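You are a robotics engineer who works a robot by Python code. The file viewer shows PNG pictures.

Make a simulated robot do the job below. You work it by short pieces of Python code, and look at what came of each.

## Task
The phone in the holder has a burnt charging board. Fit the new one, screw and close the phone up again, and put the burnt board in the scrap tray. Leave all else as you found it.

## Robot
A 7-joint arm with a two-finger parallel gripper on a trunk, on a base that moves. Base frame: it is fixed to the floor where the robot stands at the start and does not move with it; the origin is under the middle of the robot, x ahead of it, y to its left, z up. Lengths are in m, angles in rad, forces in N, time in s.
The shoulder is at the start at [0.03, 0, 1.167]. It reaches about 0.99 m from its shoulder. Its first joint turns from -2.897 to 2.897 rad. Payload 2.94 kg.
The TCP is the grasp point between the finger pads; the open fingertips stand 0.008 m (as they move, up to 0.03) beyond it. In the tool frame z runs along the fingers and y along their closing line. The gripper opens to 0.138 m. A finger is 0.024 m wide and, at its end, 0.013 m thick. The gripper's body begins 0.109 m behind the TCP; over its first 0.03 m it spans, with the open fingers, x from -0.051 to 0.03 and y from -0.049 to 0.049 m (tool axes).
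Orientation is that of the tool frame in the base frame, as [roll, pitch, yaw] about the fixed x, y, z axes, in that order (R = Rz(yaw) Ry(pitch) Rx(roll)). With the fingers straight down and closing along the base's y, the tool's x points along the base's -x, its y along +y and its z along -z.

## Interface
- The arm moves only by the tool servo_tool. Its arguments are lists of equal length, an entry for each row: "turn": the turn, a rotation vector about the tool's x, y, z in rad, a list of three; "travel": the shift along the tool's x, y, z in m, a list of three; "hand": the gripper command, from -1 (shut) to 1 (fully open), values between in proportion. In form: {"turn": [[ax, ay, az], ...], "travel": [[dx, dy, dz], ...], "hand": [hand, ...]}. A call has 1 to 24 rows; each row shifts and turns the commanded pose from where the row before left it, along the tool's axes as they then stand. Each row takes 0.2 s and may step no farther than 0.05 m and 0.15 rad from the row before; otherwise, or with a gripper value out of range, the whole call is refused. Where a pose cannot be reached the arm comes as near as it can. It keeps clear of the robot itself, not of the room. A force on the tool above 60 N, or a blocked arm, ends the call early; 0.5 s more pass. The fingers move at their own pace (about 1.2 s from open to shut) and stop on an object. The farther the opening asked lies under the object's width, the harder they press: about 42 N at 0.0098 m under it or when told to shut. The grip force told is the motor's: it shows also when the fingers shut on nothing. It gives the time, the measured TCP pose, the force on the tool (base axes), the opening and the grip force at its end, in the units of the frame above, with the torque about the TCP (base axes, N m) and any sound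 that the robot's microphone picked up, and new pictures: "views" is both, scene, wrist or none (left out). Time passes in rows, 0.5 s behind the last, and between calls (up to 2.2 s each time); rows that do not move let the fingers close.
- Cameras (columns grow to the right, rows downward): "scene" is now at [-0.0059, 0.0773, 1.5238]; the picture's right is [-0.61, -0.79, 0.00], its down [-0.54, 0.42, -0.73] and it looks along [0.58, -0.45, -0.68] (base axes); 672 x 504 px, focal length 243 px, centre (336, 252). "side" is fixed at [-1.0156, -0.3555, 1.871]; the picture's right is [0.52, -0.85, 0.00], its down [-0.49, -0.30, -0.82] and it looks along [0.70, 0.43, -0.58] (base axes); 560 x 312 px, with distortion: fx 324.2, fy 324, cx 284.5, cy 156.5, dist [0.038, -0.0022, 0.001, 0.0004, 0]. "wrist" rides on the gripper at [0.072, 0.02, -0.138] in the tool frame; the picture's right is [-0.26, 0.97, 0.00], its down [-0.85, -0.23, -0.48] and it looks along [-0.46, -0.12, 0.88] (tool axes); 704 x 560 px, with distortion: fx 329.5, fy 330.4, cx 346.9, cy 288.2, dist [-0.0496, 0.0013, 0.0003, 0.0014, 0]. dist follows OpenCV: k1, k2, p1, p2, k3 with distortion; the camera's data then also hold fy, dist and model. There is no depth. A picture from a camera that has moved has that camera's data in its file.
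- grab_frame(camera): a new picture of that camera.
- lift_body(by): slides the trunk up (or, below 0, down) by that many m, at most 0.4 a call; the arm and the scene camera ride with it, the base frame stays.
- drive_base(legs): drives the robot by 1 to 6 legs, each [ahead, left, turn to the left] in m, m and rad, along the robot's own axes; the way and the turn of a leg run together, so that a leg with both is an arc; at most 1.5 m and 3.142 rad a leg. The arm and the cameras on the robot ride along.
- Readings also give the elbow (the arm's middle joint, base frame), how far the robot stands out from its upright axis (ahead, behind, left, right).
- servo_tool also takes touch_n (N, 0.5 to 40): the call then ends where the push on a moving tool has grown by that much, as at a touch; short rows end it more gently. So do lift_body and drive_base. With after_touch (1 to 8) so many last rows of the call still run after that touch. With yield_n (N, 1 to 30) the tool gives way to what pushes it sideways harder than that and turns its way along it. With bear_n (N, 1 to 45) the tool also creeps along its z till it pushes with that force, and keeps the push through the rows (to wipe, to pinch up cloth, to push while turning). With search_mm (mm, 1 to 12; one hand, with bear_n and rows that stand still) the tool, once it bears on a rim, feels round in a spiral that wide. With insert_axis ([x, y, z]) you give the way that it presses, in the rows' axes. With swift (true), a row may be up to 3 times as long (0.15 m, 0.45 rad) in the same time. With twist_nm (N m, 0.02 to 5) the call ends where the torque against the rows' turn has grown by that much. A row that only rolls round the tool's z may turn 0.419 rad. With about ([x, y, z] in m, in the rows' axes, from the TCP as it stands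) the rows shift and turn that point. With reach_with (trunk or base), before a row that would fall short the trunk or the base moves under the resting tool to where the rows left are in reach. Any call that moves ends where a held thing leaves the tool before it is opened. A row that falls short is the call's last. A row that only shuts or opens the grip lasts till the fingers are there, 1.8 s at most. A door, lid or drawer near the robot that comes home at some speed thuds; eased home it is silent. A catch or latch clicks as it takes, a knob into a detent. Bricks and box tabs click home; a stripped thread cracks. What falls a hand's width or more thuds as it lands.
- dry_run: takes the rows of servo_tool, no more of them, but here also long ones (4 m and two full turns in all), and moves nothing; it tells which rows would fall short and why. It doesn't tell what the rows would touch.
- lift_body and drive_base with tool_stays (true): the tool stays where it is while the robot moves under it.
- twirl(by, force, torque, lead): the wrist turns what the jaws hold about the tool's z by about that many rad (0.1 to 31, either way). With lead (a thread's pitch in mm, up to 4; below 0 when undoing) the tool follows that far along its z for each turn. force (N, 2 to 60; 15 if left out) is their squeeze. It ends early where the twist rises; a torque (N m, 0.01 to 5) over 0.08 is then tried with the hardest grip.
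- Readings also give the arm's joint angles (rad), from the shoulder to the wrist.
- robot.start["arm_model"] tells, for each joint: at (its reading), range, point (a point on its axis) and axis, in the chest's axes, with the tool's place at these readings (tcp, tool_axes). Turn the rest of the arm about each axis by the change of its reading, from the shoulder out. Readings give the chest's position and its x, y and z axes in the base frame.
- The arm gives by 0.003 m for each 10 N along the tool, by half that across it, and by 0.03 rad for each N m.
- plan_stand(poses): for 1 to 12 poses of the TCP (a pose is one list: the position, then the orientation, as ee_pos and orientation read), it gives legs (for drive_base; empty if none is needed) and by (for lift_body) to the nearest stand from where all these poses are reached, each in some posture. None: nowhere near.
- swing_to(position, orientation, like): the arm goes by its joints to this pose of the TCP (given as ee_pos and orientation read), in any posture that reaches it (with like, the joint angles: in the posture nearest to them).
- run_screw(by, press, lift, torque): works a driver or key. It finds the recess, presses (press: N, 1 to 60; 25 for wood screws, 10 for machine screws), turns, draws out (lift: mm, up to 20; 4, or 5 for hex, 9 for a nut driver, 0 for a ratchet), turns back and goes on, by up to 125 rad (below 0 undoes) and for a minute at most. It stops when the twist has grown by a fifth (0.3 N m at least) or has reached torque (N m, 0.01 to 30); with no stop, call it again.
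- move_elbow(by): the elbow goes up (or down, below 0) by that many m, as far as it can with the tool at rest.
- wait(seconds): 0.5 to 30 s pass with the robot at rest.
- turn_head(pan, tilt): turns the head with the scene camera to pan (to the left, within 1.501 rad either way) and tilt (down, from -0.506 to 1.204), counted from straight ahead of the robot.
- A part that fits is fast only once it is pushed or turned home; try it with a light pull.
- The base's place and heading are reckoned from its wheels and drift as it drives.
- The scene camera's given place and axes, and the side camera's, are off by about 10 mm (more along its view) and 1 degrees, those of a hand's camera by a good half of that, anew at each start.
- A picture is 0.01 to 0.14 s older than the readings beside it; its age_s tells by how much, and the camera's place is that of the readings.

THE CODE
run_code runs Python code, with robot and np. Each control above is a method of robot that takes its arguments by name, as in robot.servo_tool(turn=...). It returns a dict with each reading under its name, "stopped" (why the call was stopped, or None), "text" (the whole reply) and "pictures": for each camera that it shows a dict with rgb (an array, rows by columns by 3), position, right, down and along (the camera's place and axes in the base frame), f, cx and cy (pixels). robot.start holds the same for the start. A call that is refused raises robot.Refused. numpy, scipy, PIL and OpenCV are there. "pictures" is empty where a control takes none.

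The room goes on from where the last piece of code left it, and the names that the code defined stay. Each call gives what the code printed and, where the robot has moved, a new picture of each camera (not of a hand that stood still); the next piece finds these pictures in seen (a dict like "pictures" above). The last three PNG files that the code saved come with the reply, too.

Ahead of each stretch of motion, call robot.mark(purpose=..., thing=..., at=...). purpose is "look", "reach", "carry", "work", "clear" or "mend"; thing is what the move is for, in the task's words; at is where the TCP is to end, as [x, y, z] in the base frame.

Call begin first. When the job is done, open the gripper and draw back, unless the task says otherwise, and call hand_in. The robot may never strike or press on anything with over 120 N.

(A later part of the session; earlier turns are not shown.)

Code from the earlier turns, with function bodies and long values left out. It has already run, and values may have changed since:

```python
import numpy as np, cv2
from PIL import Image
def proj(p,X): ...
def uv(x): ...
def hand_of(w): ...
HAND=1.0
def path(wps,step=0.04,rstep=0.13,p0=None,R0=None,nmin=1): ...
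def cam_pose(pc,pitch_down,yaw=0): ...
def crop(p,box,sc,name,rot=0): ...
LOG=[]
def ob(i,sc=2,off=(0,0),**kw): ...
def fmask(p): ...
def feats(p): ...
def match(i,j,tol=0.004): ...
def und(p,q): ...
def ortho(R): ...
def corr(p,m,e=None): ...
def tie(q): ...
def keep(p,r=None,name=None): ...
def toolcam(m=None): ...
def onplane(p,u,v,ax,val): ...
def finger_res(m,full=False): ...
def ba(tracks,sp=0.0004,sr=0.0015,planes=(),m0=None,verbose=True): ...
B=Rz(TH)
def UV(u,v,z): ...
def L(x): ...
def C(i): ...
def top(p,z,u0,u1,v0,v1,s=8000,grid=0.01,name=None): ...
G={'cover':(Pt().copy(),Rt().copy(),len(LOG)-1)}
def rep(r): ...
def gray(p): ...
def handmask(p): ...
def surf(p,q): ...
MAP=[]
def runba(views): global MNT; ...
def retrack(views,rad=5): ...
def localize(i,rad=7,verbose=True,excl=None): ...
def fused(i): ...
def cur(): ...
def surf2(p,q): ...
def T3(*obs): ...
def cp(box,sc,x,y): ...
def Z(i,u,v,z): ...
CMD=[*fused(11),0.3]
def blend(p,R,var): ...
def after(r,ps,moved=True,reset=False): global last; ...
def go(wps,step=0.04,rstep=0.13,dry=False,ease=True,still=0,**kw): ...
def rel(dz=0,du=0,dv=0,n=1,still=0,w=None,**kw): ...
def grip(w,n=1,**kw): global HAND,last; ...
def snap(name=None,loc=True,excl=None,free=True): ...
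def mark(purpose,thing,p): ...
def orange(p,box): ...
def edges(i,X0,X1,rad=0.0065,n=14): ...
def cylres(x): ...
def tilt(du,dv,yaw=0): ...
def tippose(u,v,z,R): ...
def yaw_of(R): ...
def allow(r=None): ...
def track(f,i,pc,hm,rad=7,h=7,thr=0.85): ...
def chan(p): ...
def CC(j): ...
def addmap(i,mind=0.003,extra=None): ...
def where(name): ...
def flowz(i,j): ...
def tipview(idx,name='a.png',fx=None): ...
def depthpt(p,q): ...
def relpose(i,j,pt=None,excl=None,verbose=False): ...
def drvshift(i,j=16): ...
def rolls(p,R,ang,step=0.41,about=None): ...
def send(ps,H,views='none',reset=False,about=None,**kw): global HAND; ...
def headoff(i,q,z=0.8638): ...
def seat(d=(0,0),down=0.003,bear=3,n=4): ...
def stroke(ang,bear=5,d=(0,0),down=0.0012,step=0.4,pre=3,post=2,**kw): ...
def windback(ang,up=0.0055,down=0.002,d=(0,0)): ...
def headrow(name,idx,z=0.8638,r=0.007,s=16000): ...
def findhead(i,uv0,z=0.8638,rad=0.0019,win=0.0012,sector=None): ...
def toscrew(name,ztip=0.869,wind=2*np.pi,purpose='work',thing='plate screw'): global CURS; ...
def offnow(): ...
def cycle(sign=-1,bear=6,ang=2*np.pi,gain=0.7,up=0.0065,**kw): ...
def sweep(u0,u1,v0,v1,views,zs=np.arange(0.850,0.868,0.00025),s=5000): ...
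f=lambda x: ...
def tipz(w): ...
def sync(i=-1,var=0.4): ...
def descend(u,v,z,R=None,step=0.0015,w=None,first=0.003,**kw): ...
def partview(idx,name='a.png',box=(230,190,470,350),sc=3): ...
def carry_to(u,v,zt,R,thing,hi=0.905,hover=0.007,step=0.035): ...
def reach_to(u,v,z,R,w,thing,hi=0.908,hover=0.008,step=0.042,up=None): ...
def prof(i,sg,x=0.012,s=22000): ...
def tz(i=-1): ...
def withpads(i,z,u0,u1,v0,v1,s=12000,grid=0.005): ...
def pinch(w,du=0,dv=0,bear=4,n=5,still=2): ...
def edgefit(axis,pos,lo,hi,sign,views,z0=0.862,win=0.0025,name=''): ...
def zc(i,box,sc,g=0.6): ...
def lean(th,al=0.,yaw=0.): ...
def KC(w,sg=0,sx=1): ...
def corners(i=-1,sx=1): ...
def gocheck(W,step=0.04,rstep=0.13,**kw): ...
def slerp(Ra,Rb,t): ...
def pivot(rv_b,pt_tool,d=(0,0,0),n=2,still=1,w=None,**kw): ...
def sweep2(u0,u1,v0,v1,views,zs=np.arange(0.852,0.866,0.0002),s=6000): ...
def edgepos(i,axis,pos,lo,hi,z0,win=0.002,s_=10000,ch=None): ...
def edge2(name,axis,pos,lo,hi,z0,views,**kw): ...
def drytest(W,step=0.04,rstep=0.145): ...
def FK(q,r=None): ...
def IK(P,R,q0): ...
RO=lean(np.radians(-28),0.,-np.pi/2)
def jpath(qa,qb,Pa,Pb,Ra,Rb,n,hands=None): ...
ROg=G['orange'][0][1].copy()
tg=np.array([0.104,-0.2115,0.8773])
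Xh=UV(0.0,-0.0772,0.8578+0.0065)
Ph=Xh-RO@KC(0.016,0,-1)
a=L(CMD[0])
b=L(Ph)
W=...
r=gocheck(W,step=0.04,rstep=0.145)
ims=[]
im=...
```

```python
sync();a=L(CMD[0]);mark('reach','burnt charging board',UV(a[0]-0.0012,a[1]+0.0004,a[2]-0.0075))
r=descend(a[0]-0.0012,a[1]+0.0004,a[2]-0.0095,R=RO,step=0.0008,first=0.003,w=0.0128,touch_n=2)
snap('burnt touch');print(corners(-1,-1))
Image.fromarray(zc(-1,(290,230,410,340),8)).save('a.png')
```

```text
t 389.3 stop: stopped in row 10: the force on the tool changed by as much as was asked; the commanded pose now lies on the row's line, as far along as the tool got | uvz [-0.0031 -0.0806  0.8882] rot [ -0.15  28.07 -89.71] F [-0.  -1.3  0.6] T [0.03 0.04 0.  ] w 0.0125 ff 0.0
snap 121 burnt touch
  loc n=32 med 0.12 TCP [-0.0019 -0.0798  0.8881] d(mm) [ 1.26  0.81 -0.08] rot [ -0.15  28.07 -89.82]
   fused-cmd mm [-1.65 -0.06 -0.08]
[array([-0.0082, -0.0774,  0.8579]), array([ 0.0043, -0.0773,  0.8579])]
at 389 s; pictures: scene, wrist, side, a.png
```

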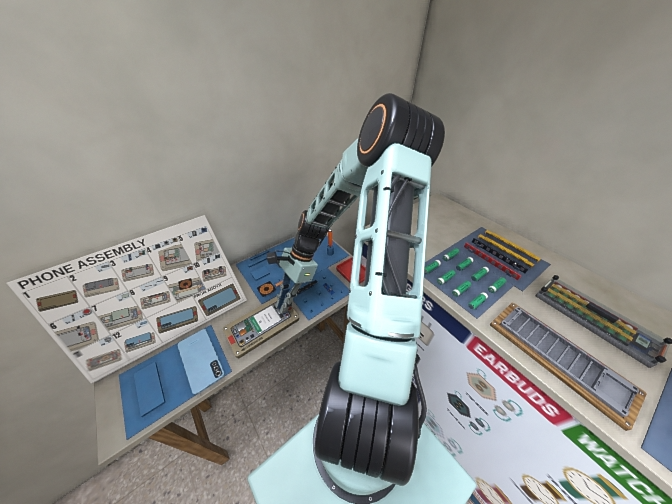

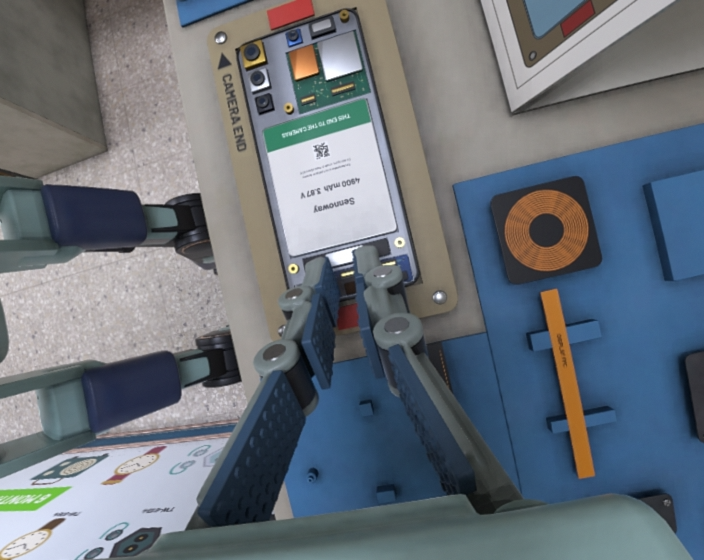

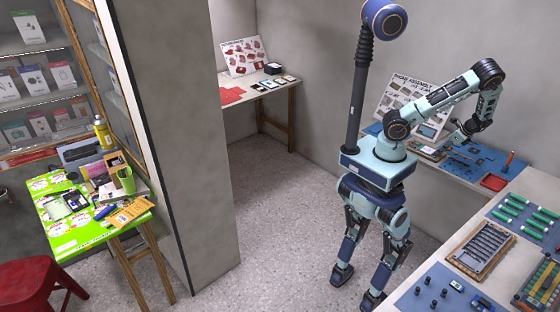

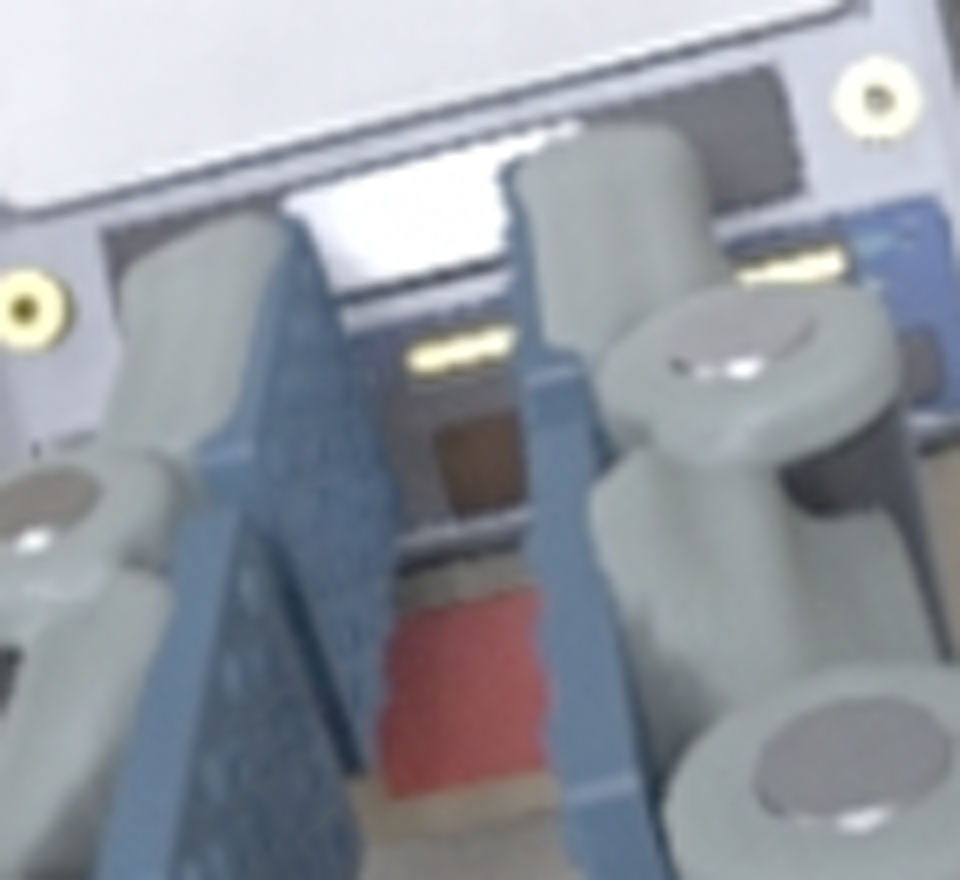

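```python
sync();P1=CMD[0]+B@np.array([0.0011,0.0,0.0])
r=send([(P1,CMD[1])]*4,[HAND]*2+[hand_of(0.0055)]*2)
snap('burnt grip');print(corners(-1,-1))
Image.fromarray(zc(-1,(290,230,420,340),8)).save('a.png')
```

```text
t 390.4 stop: None | uvz [-0.0007 -0.0806  0.8888] rot [ -0.15  28.07 -89.71] F [0.9 0.2 0.6] T [ 0.02 -0.    0.  ] w 0.0093 ff 12.8
   > mean force: [0.14, 0.29, -0.21]
   meas-cmd mm [ 0.04 -0.8   0.68]
snap 122 burnt grip
  loc n=33 med 0.09 TCP [-0.0004 -0.0799  0.8884] d(mm) [ 0.31  0.74 -0.43] rot [ -0.21  28.03 -89.82]
   fused-cmd mm [0.34 0.18 0.05]
[array([-0.0052, -0.0776,  0.8585]), array([ 0.0041, -0.0776,  0.8585])]
at 390 s; pictures: scene, wrist, side, a.png
```

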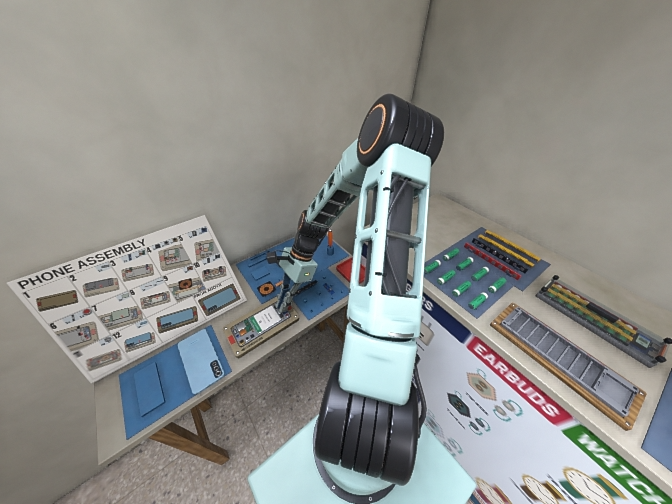

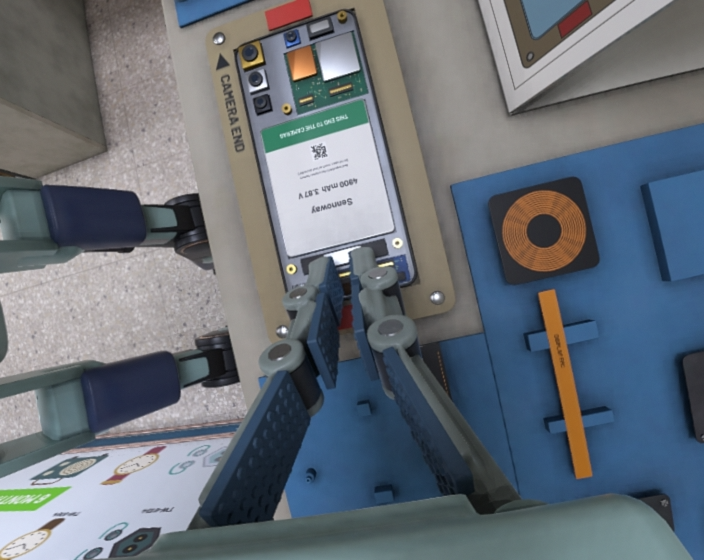

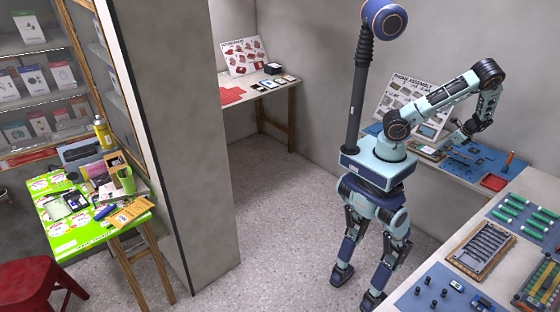

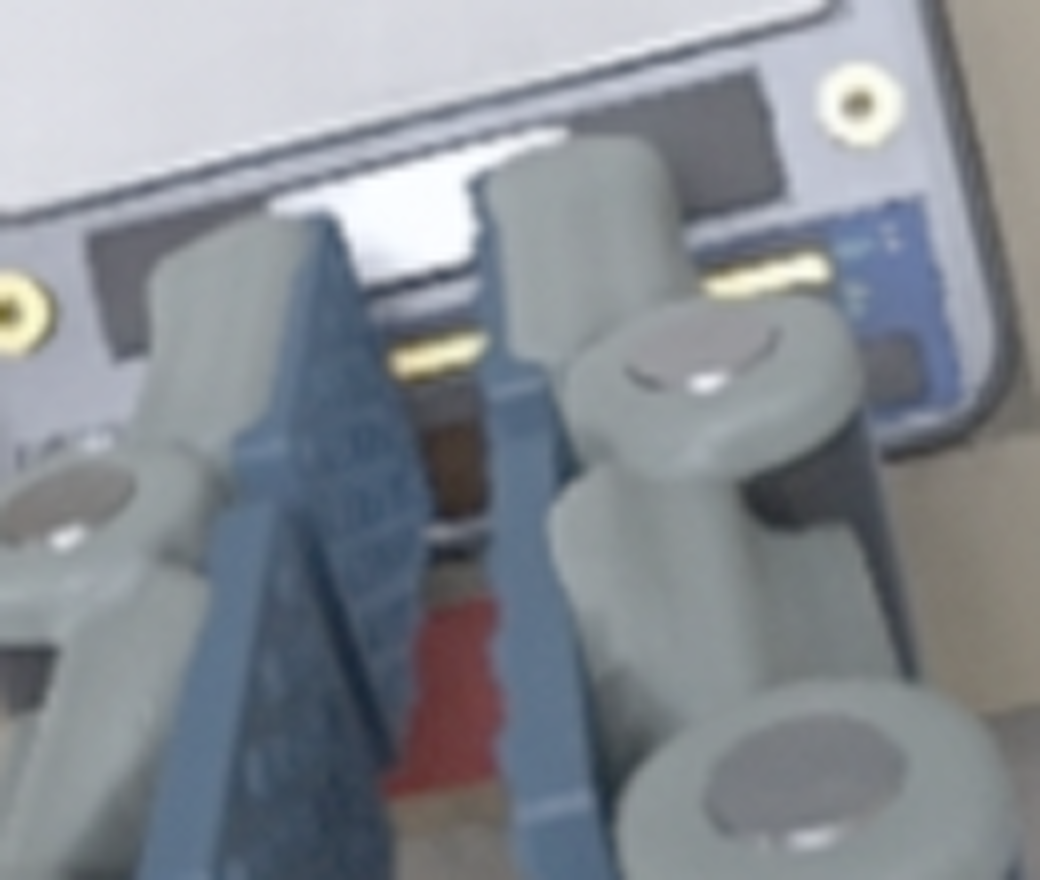

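```python
G['board']=(fused(-1),LOG[-1]['w'],len(LOG)-1)
mark('carry','burnt charging board',CMD[0]+[0,0,0.008])
r=rel(dz=0.0012,n=2,still=3)
snap('burnt pull');print(corners(-1,-1),relpose(-2,-1,pt=np.zeros(3)))
```

```text
t 391.5 stop: None | uvz [-0.0011 -0.0796  0.8896] rot [ -0.21  28.02 -89.71] F [ 0.5 -0.  -1.2] T [ 0.03 -0.01  0.01] w 0.0093 ff 12.3
   > mean force: [0.1, -0.16, -0.02]
   > heard: pop
   meas-cmd mm [-0.29  0.49  0.07]
snap 123 burnt pull
  loc n=33 med 0.10 TCP [-0.0004 -0.0798  0.8895] d(mm) [ 0.67 -0.2  -0.07] rot [ -0.24  28.   -89.81]
   fused-cmd mm [ 0.45  0.17 -0.01]
[array([-0.0052, -0.0775,  0.8597]), array([ 0.0041, -0.0775,  0.8597])] [-0.05  0.07  1.18]
at 392 s; pictures: scene, wrist, side
```

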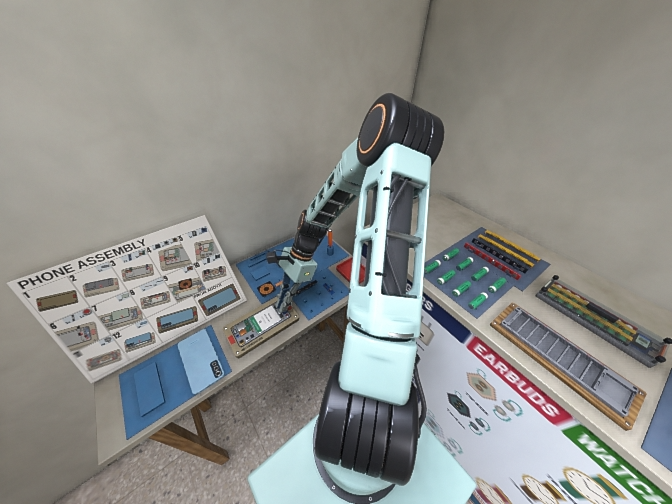

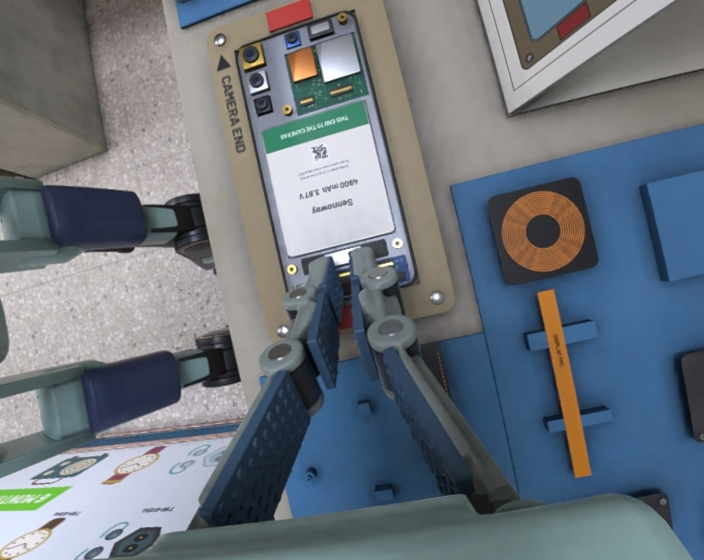

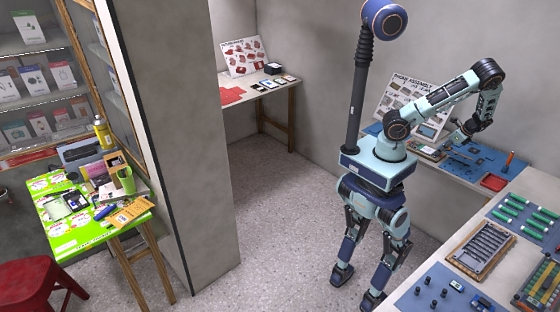

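```python
sync();R0=CMD[1].copy();a=L(CMD[0]);RT=lean(np.radians(-10),0.,-np.pi/2)
Xt=UV(-0.016,-0.358,0.8445+0.0056);Pt_=Xt-RT@KC(0.0093,0,-1);b=L(Pt_);print(b)
mark('carry','burnt charging board',Pt_)
W=[(UV(a[0],a[1],a[2]+0.003),R0),(UV(a[0],a[1],a[2]+0.012),R0),(UV(a[0]-0.001,a[1]-0.015,0.909),slerp(R0,RT,0.05)),(UV(b[0],b[1]+0.018,0.912),slerp(R0,RT,0.98)),(UV(b[0],b[1],b[2]+0.01),RT,None,0.015)]
r=gocheck(W,step=0.038,rstep=0.145)
snap('over tray');print(corners(-1,-1))
```

```text
[-0.016  -0.3509  0.8792]
t 394.8 stop: None | uvz [-0.0175 -0.3511  0.8884] rot [  0.55  10.03 -89.94] F [ 0.7  0.1 -0.2] T [-0.01 -0.01  0.02] w 0.0093 ff 12.7
   meas-cmd mm [-1.48 -0.11 -0.8 ]
snap 124 over tray
  loc n=3 med 1.05 TCP [-0.0174 -0.3506  0.8886] d(mm) [0.04 0.44 0.22] rot [  0.52  10.01 -89.88]
   fused-cmd mm [-0.83  0.38 -0.25]
[array([-0.0218, -0.3577,  0.8595]), array([-0.0125, -0.3577,  0.8596])]
at 395 s; pictures: scene, wrist, side
```

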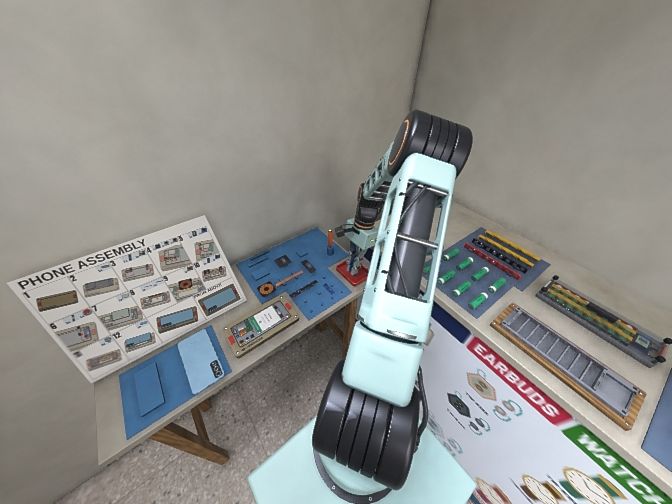

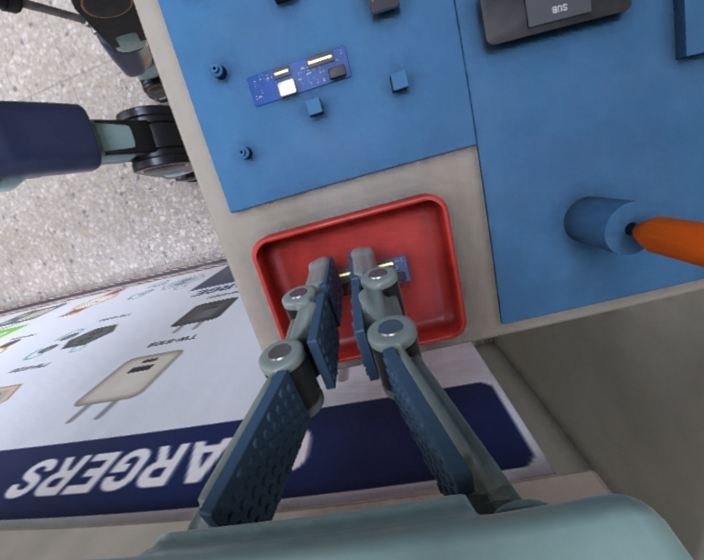

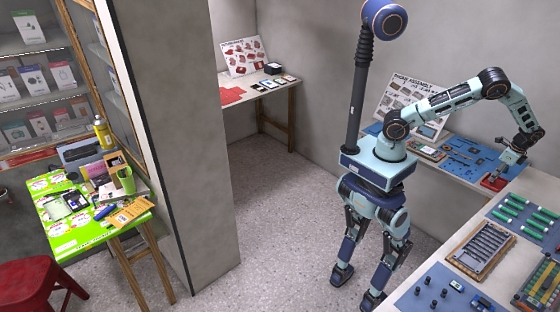

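```python
a=L(CMD[0])
r=descend(a[0],a[1],a[2]-0.0155,step=0.0012,first=0.006,touch_n=2)
snap('burnt in tray');print(corners(-1,-1))
ims=[]
for i in (110,111,118,119,124,-1):
    im=top(C(i),0.8435,-0.05,0.02,-0.258,-0.228,8000,0.005);ims.append((255*(im/255.)**0.6).astype('u1'))
Image.fromarray(np.hstack(ims)).save('b.png')
```

```text
t 396.8 stop: stopped in row 8: the force on the tool changed by as much as was asked; the commanded pose now lies on the row's line, as far along as the tool got | uvz [-0.0174 -0.3521  0.8768] rot [  0.55  10.03 -89.94] F [ 0.6 -0.5  0. ] T [-0.02 -0.02  0.  ] w 0.0093 ff 12.7
snap 125 burnt in tray
  localize: too few 2
[array([-0.0218, -0.3593,  0.8477]), array([-0.0125, -0.3593,  0.8478])]
at 397 s; pictures: scene, wrist, side, b.png
```

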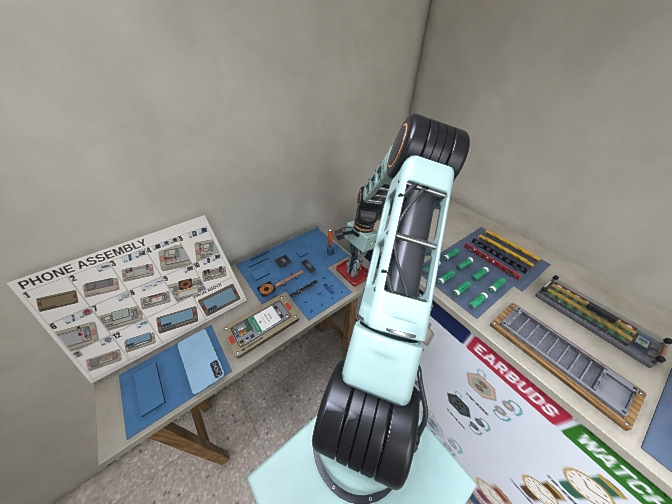

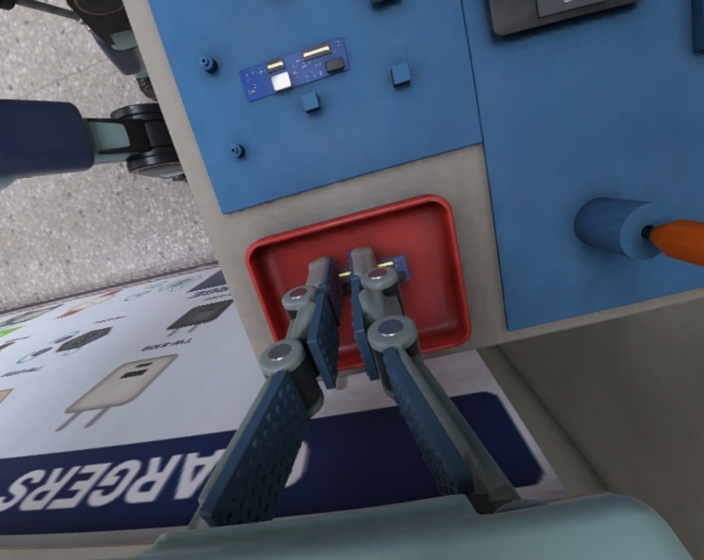

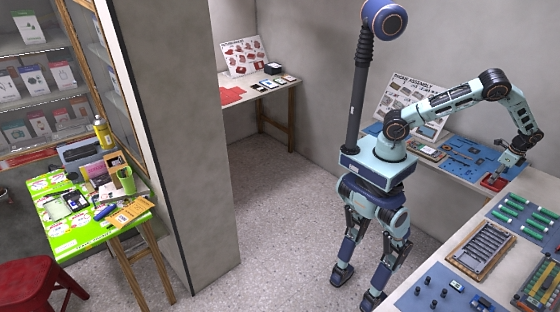

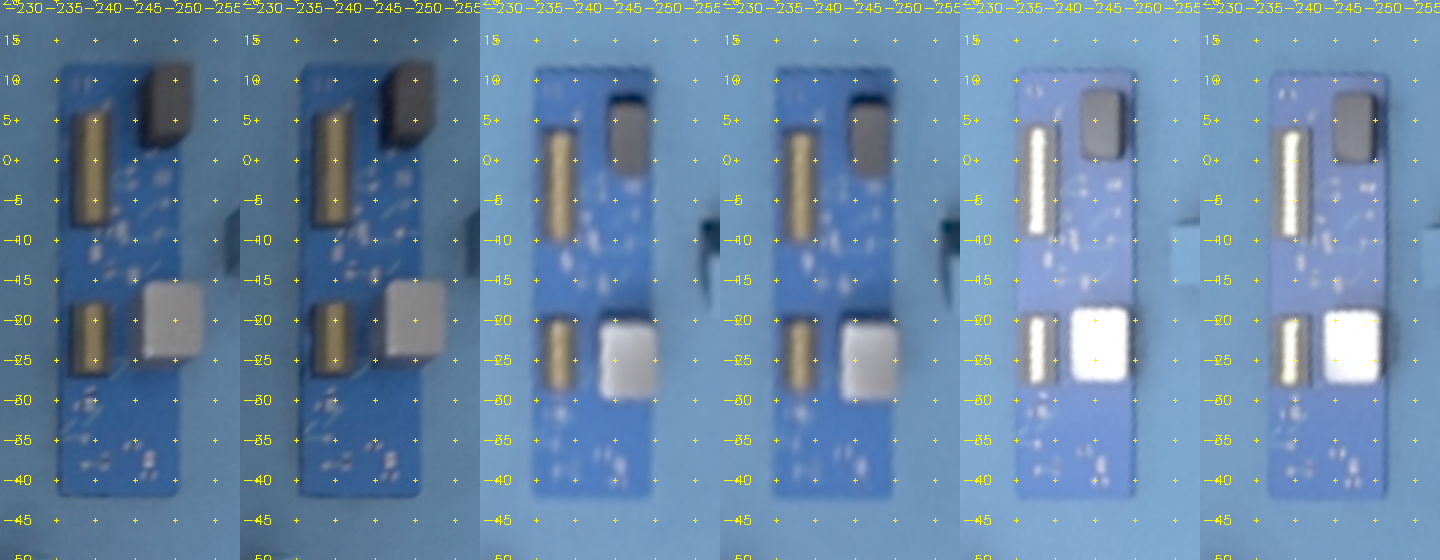

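```python
mark('clear','burnt charging board',CMD[0]+[0,0,0.02]);r=grip(0.016);snap('burnt released',loc=False)
R0=CMD[1].copy();a=L(CMD[0])
Xh=UV(-0.0226,-0.2483,0.8433+0.0075);Ph=Xh-RO@KC(0.016,0,-1);b=L(Ph);print(b)
W=[(UV(a[0],a[1],a[2]+0.012),R0),(UV(a[0],a[1]+0.004,0.904),R0),(UV(a[0]-0.001,a[1]+0.03,0.908),slerp(R0,RO,0.2)),(UV(b[0],b[1]-0.002,0.897),RO),(Ph,RO,None,0.008)]
mark('reach','new charging board',Ph);r=gocheck(W,step=0.04,rstep=0.1)
if r: snap('over new');print(corners(-1,-1))
im=top(C(-1),0.8465,-0.05,0.02,-0.27,-0.228,12000,0.005);Image.fromarray((255*(im/255.)**0.7).astype('u1')).save('a.png')
```

```text
t 397.4 stop: None | uvz [-0.0163 -0.3508  0.8783] rot [  0.55  10.03 -89.94] F [-0.6 -0.2  0.2] T [ 0.   -0.01  0.03] w 0.0155 ff 0.0
   > mean force: [0.17, -0.16, 0.01]
snap 126 burnt released
[-0.0226 -0.251   0.8814]
t 399.4 stop: None | uvz [-0.0216 -0.2496  0.8814] rot [  0.15  27.73 -90.  ] F [-0.1 -0.2  0.2] T [-0.01  0.01 -0.01] w 0.0155 ff 0.0
   meas-cmd mm [0.97 1.33 0.03]
snap 127 over new
  loc n=10 med 1.61 TCP [-0.0209 -0.2499  0.8818] d(mm) [ 0.76 -0.25  0.42] rot [  0.16  27.82 -90.07]
   fused-cmd mm [1.29 0.47 0.44]
[array([-0.0285, -0.2473,  0.8513]), array([-0.013 , -0.2474,  0.8513])]
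at 399 s; pictures: scene, wrist, side, a.png
```

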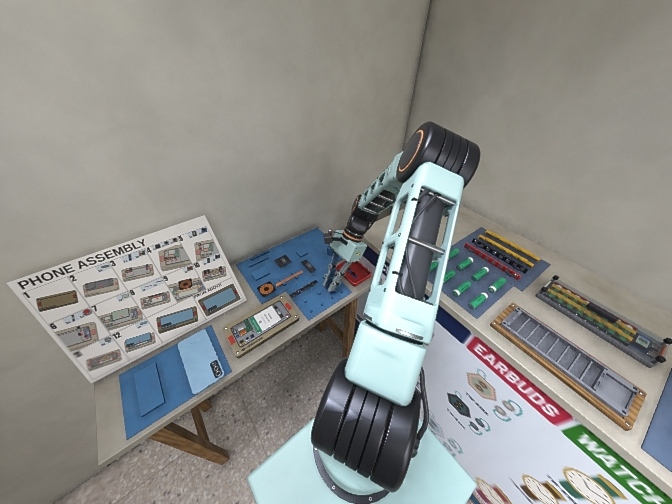

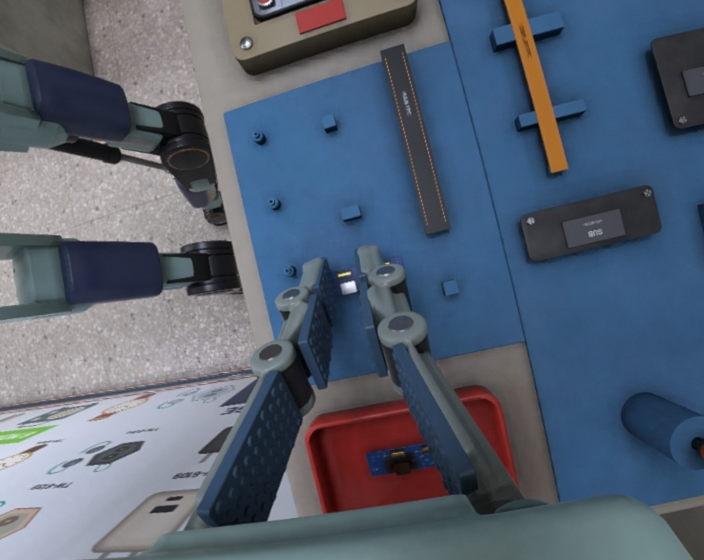

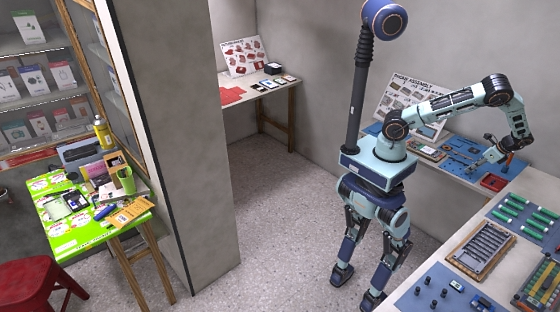

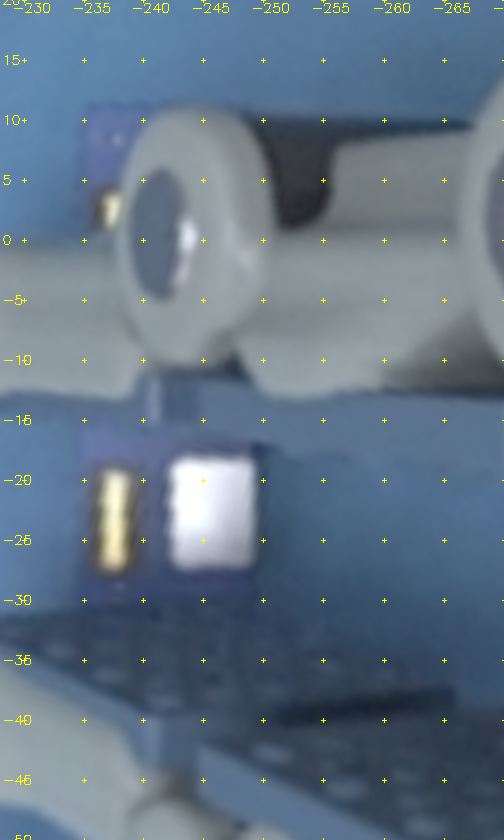

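```python
sync();a=L(CMD[0]);mark('reach','new charging board',UV(a[0]-0.002,a[1],a[2]-0.008))
r=descend(a[0]-0.0012,a[1],a[2]-0.0105,R=RO,step=0.0008,first=0.004,touch_n=2)
snap('new touch');print(corners(-1,-1))
im=top(C(-1),0.8465,-0.05,0.02,-0.27,-0.228,12000,0.005);Image.fromarray((255*(im/255.)**0.7).astype('u1')).save('a.png')
Image.fromarray(np.hstack([zc(122,(300,235,420,320),6),zc(-1,(300,235,420,320),6)])).save('b.png')
```

```text
t 402.0 stop: stopped in row 10: the force on the tool changed by as much as was asked; the commanded pose now lies on the row's line, as far along as the tool got | uvz [-0.025  -0.2499  0.8763] rot [ -0.32  28.13 -90.17] F [ 0.3 -0.4  0.6] T [0.   0.   0.02] w 0.0155 ff 0.1
snap 128 new touch
  loc n=8 med 1.15 TCP [-0.0239 -0.2509  0.8765] d(mm) [ 1.04 -0.97  0.16] rot [ -0.29  28.06 -90.31]
   fused-cmd mm [-1.88 -1.01  0.16]
[array([-0.0318, -0.2482,  0.846 ]), array([-0.0163, -0.2482,  0.8459])]
at 402 s; pictures: scene, wrist, side, a.png, b.png
```

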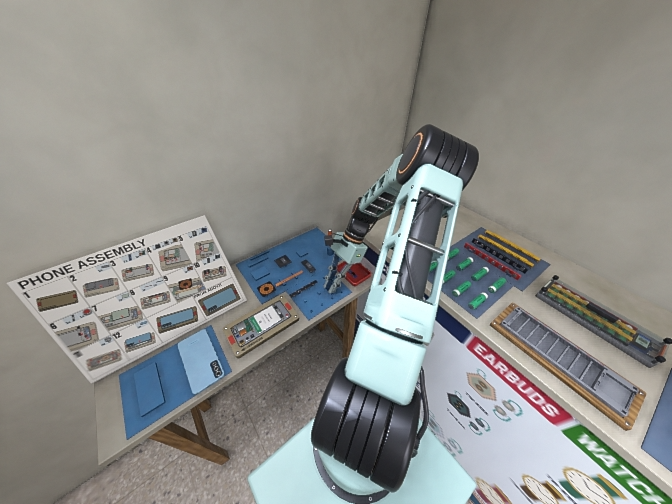

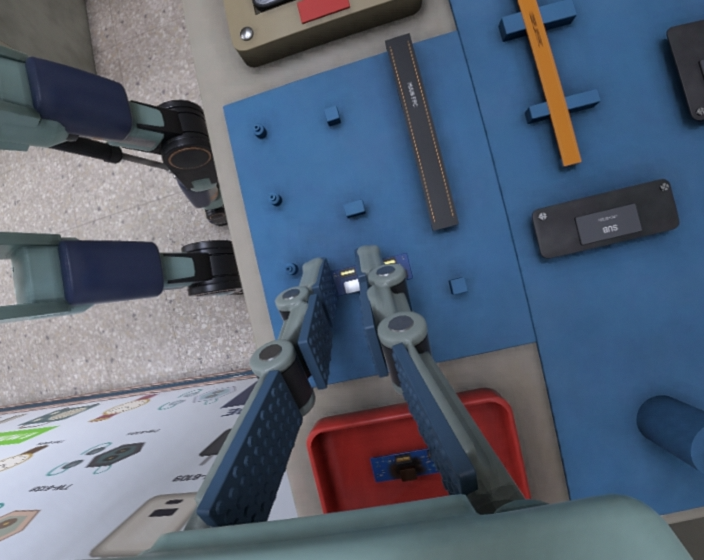

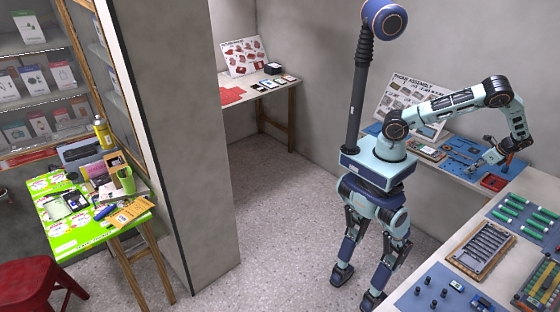

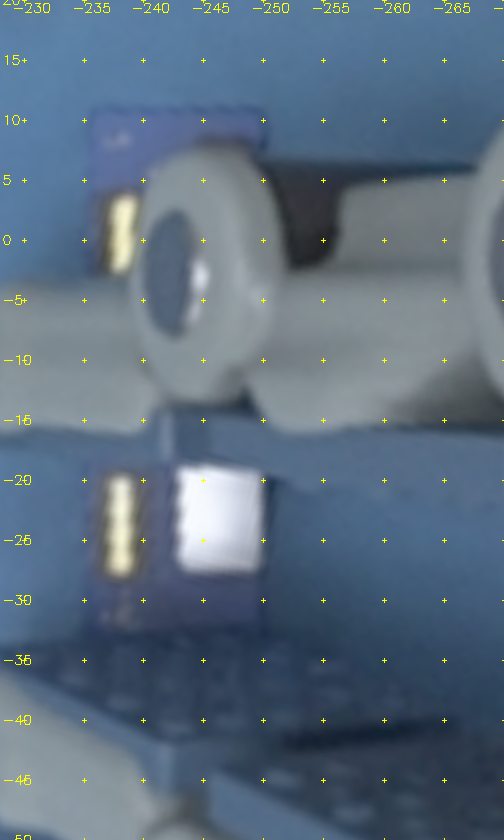

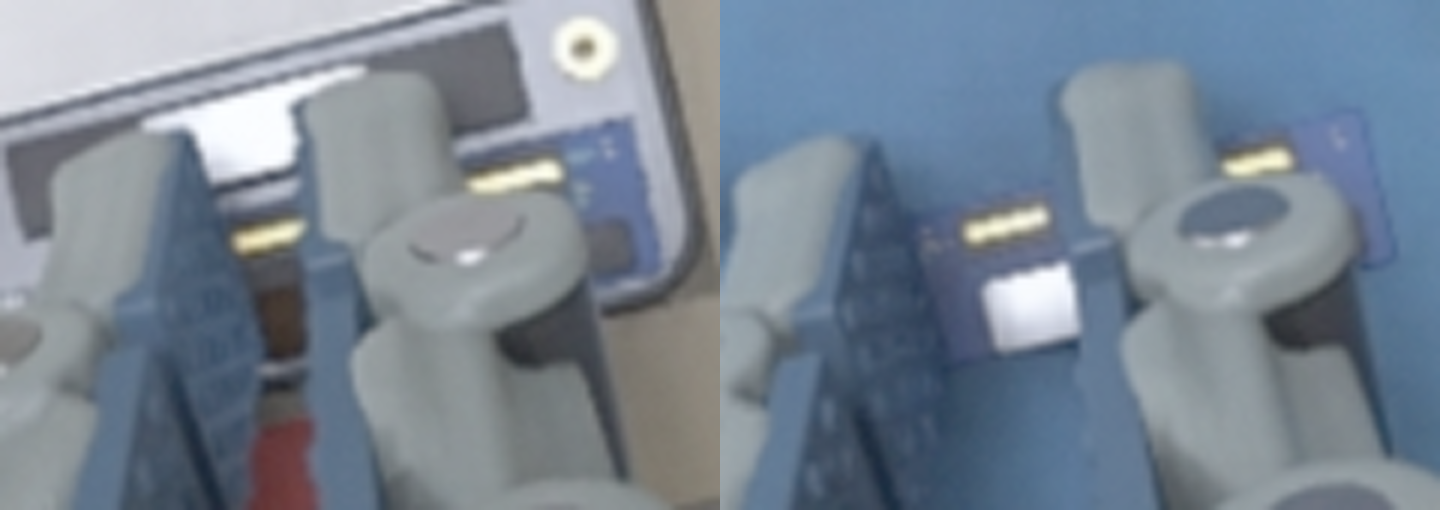

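```python
sync();a=L(CMD[0])
r=descend(a[0]+0.0004,a[1]+0.0003,a[2]-0.0042,step=0.0006,first=0.0006,touch_n=2)
snap('new touch 2');print(corners(-1,-1),relpose(-2,-1,pt=np.zeros(3)))
im=top(C(-1),0.8465,-0.05,0.02,-0.27,-0.228,12000,0.005);Image.fromarray((255*(im/255.)**0.7).astype('u1')).save('a.png')
Image.fromarray(np.hstack([zc(122,(300,235,420,320),6),zc(-1,(300,235,420,320),6)])).save('b.png')
```

```text
t 403.1 stop: stopped in row 3: the force on the tool changed by as much as was asked; the commanded pose now lies on the row's line, as far along as the tool got | uvz [-0.025  -0.2499  0.8763] rot [ -0.32  28.13 -90.17] F [0.4 0.4 0.1] T [ 0.01 -0.02 -0.04] w 0.0155 ff 0.1
snap 129 new touch 2
  loc n=8 med 0.63 TCP [-0.0239 -0.2511  0.8765] d(mm) [ 1.06 -1.15  0.19] rot [ -0.26  28.05 -90.29]
   fused-cmd mm [ 0.02 -0.18  0.03]
[array([-0.0318, -0.2484,  0.846 ]), array([-0.0163, -0.2484,  0.8459])] [0.   0.   0.02]
at 403 s; pictures: scene, wrist, side, a.png, b.png
```

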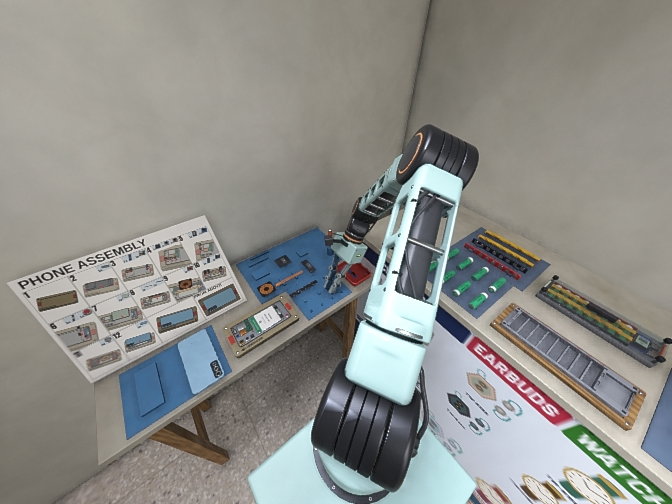

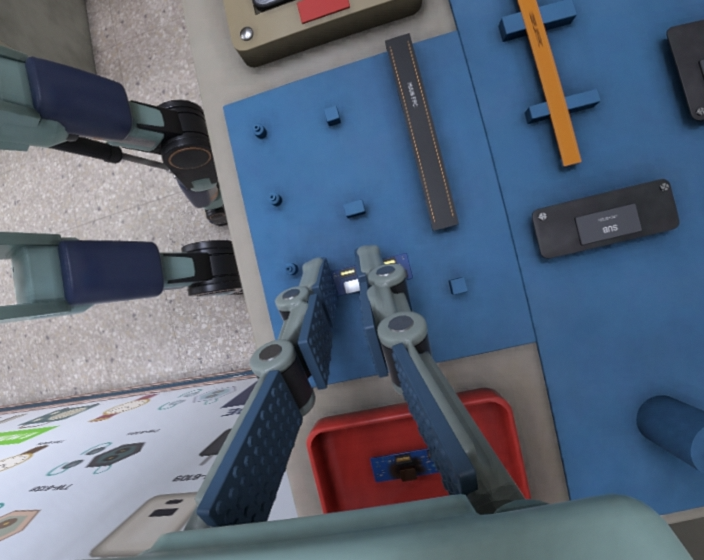

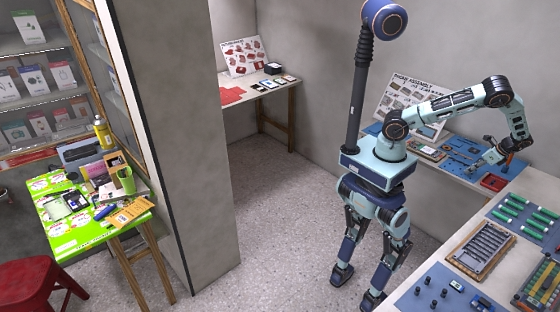

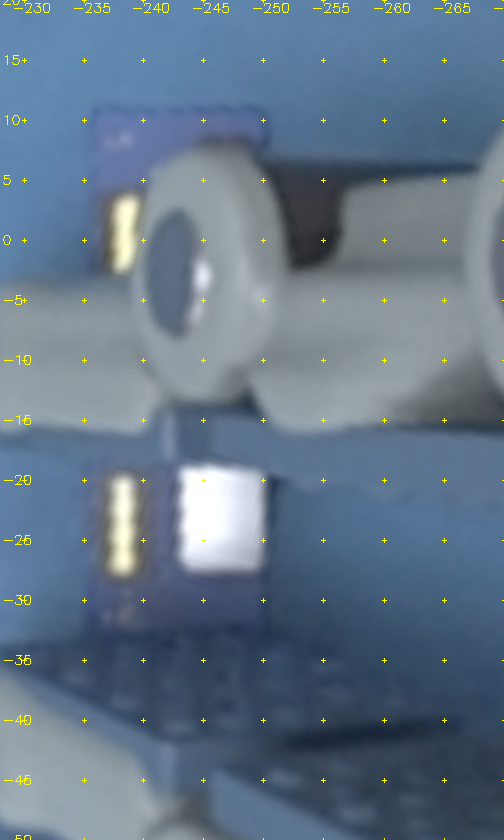

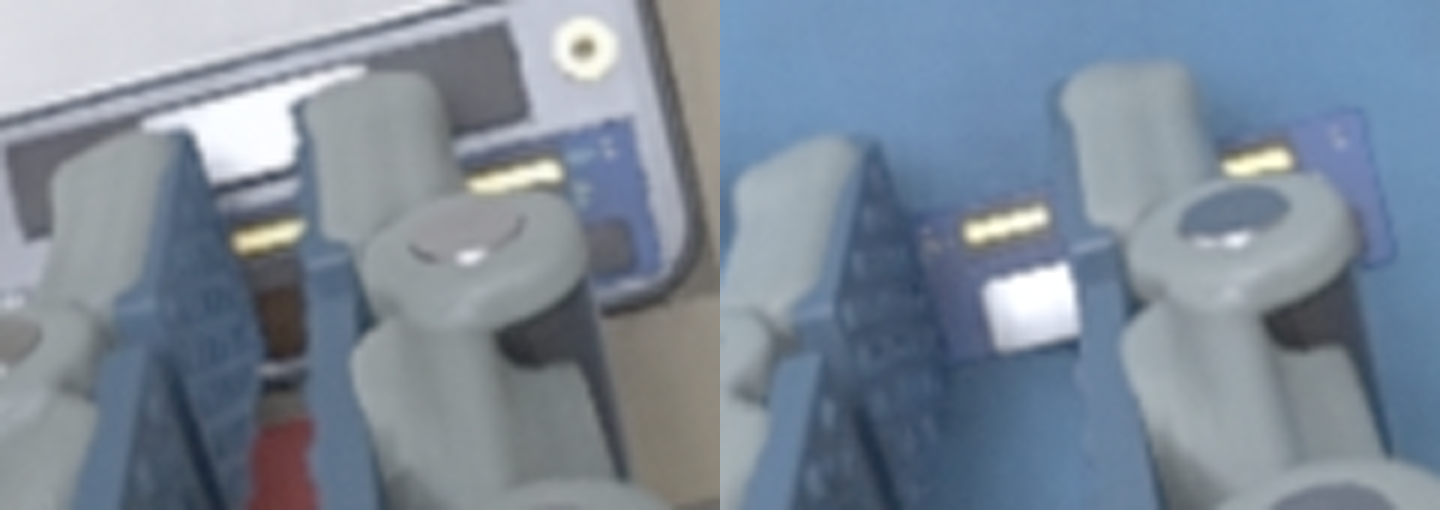

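```python
def sample(n=6):
    F=[];T=[]
    for k in range(n):
        r=robot.wait(seconds=0.5);F.append(uv(np.array(r['wrist_force'])));T.append(uv(np.array(r['torque'])))
    return np.mean(F,0).round(2),np.mean(T,0).round(3)
mark('mend','new charging board',CMD[0])
r=rel(dz=-0.0018,n=2,still=2)
print(sample(4))
snap('new press');print(corners(-1,-1),relpose(-2,-1,pt=np.zeros(3)))
```

```text
t 403.9 stop: None | uvz [-0.0247 -0.2498  0.876 ] rot [ -0.38  27.9  -90.11] F [-1.  -1.2  4.3] T [-0.05  0.02 -0.01] w 0.015 ff 0.0
   > mean force: [-0.96, -0.34, 4.0]
(array([-1.13, -1.34,  3.95]), array([-0.002, -0.001, -0.005]))
snap 130 new press
  loc n=8 med 1.32 TCP [-0.0234 -0.2507  0.8761] d(mm) [ 1.33 -0.84  0.09] rot [ -0.28  27.93 -90.29]
   fused-cmd mm [0.58 0.21 1.43]
[array([-0.031 , -0.2481,  0.8456]), array([-0.016 , -0.2481,  0.8456])] [ 0.53  0.19 -0.3 ]
at 406 s; pictures: scene, wrist, side
```

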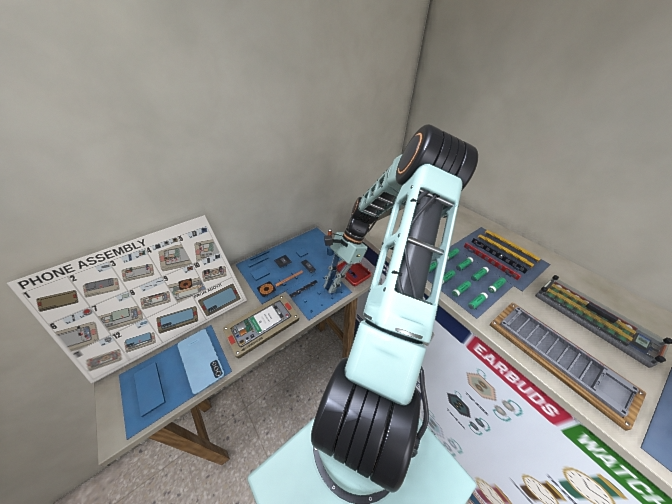

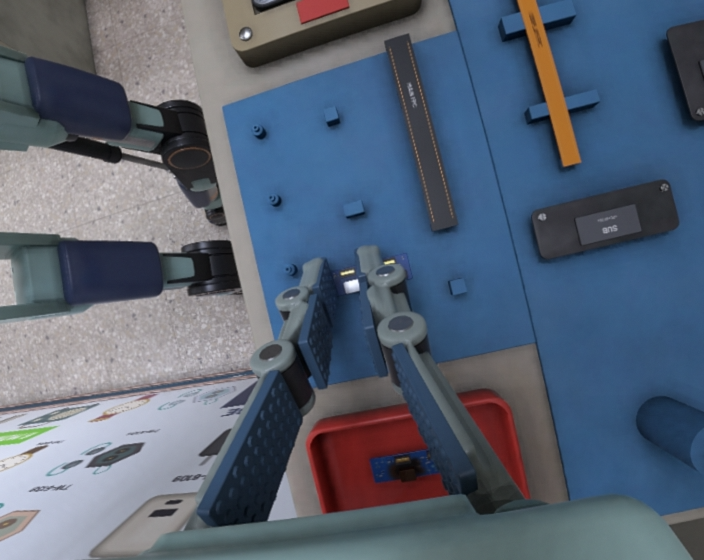

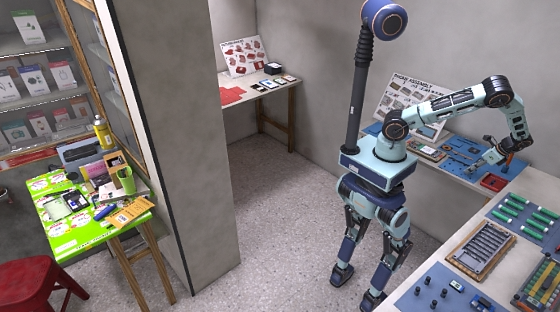

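```python
i=130;M=[f for f in MAP if i in f['obs'] and f.get('ok')]
for f in M: print(f['kind'],L(f['X']).round(4),(proj(C(i),f['X'])[0]-f['obs'][i]).round(2))
ims=[]
for j in (11,118,130):
    im=top(C(j),0.8495,-0.07,0.16,-0.30,-0.11,2500,0.02);ims.append((255*(im/255.)**0.7).astype('u1'))
Image.fromarray(np.hstack(ims)).save('a.png')
A_=top(C(118),0.851,-0.07,0.16,-0.30,-0.07,5500,0);B_=top(C(130),0.851,-0.07,0.16,-0.30,-0.07,5500,0)
g=lambda x:cv2.cvtColor(x,cv2.COLOR_RGB2GRAY)
Image.fromarray((255*(np.dstack([g(A_),g(B_),g(B_)])/255.)**0.7).astype('u1')).save('b.png')
```

```text
mat [-0.0747 -0.1205  0.8405] [1.75 1.73]
mat [ 0.0639 -0.3055  0.8416] [-0.64  1.11]
holder [-0.0134 -0.0969  0.857 ] [0.21 0.23]
mat [-0.0061 -0.1477  0.849 ] [0.9  1.03]
mat [ 0.0371 -0.2614  0.8472] [-1.09 -2.18]
mat [ 0.1276 -0.1345  0.8485] [ 0.54 -0.44]
mat [ 0.1256 -0.138   0.8484] [ 0.49 -0.02]
mat [ 0.0905 -0.1377  0.8475] [1.87 0.85]
at 406 s; pictures: a.png, b.png
```

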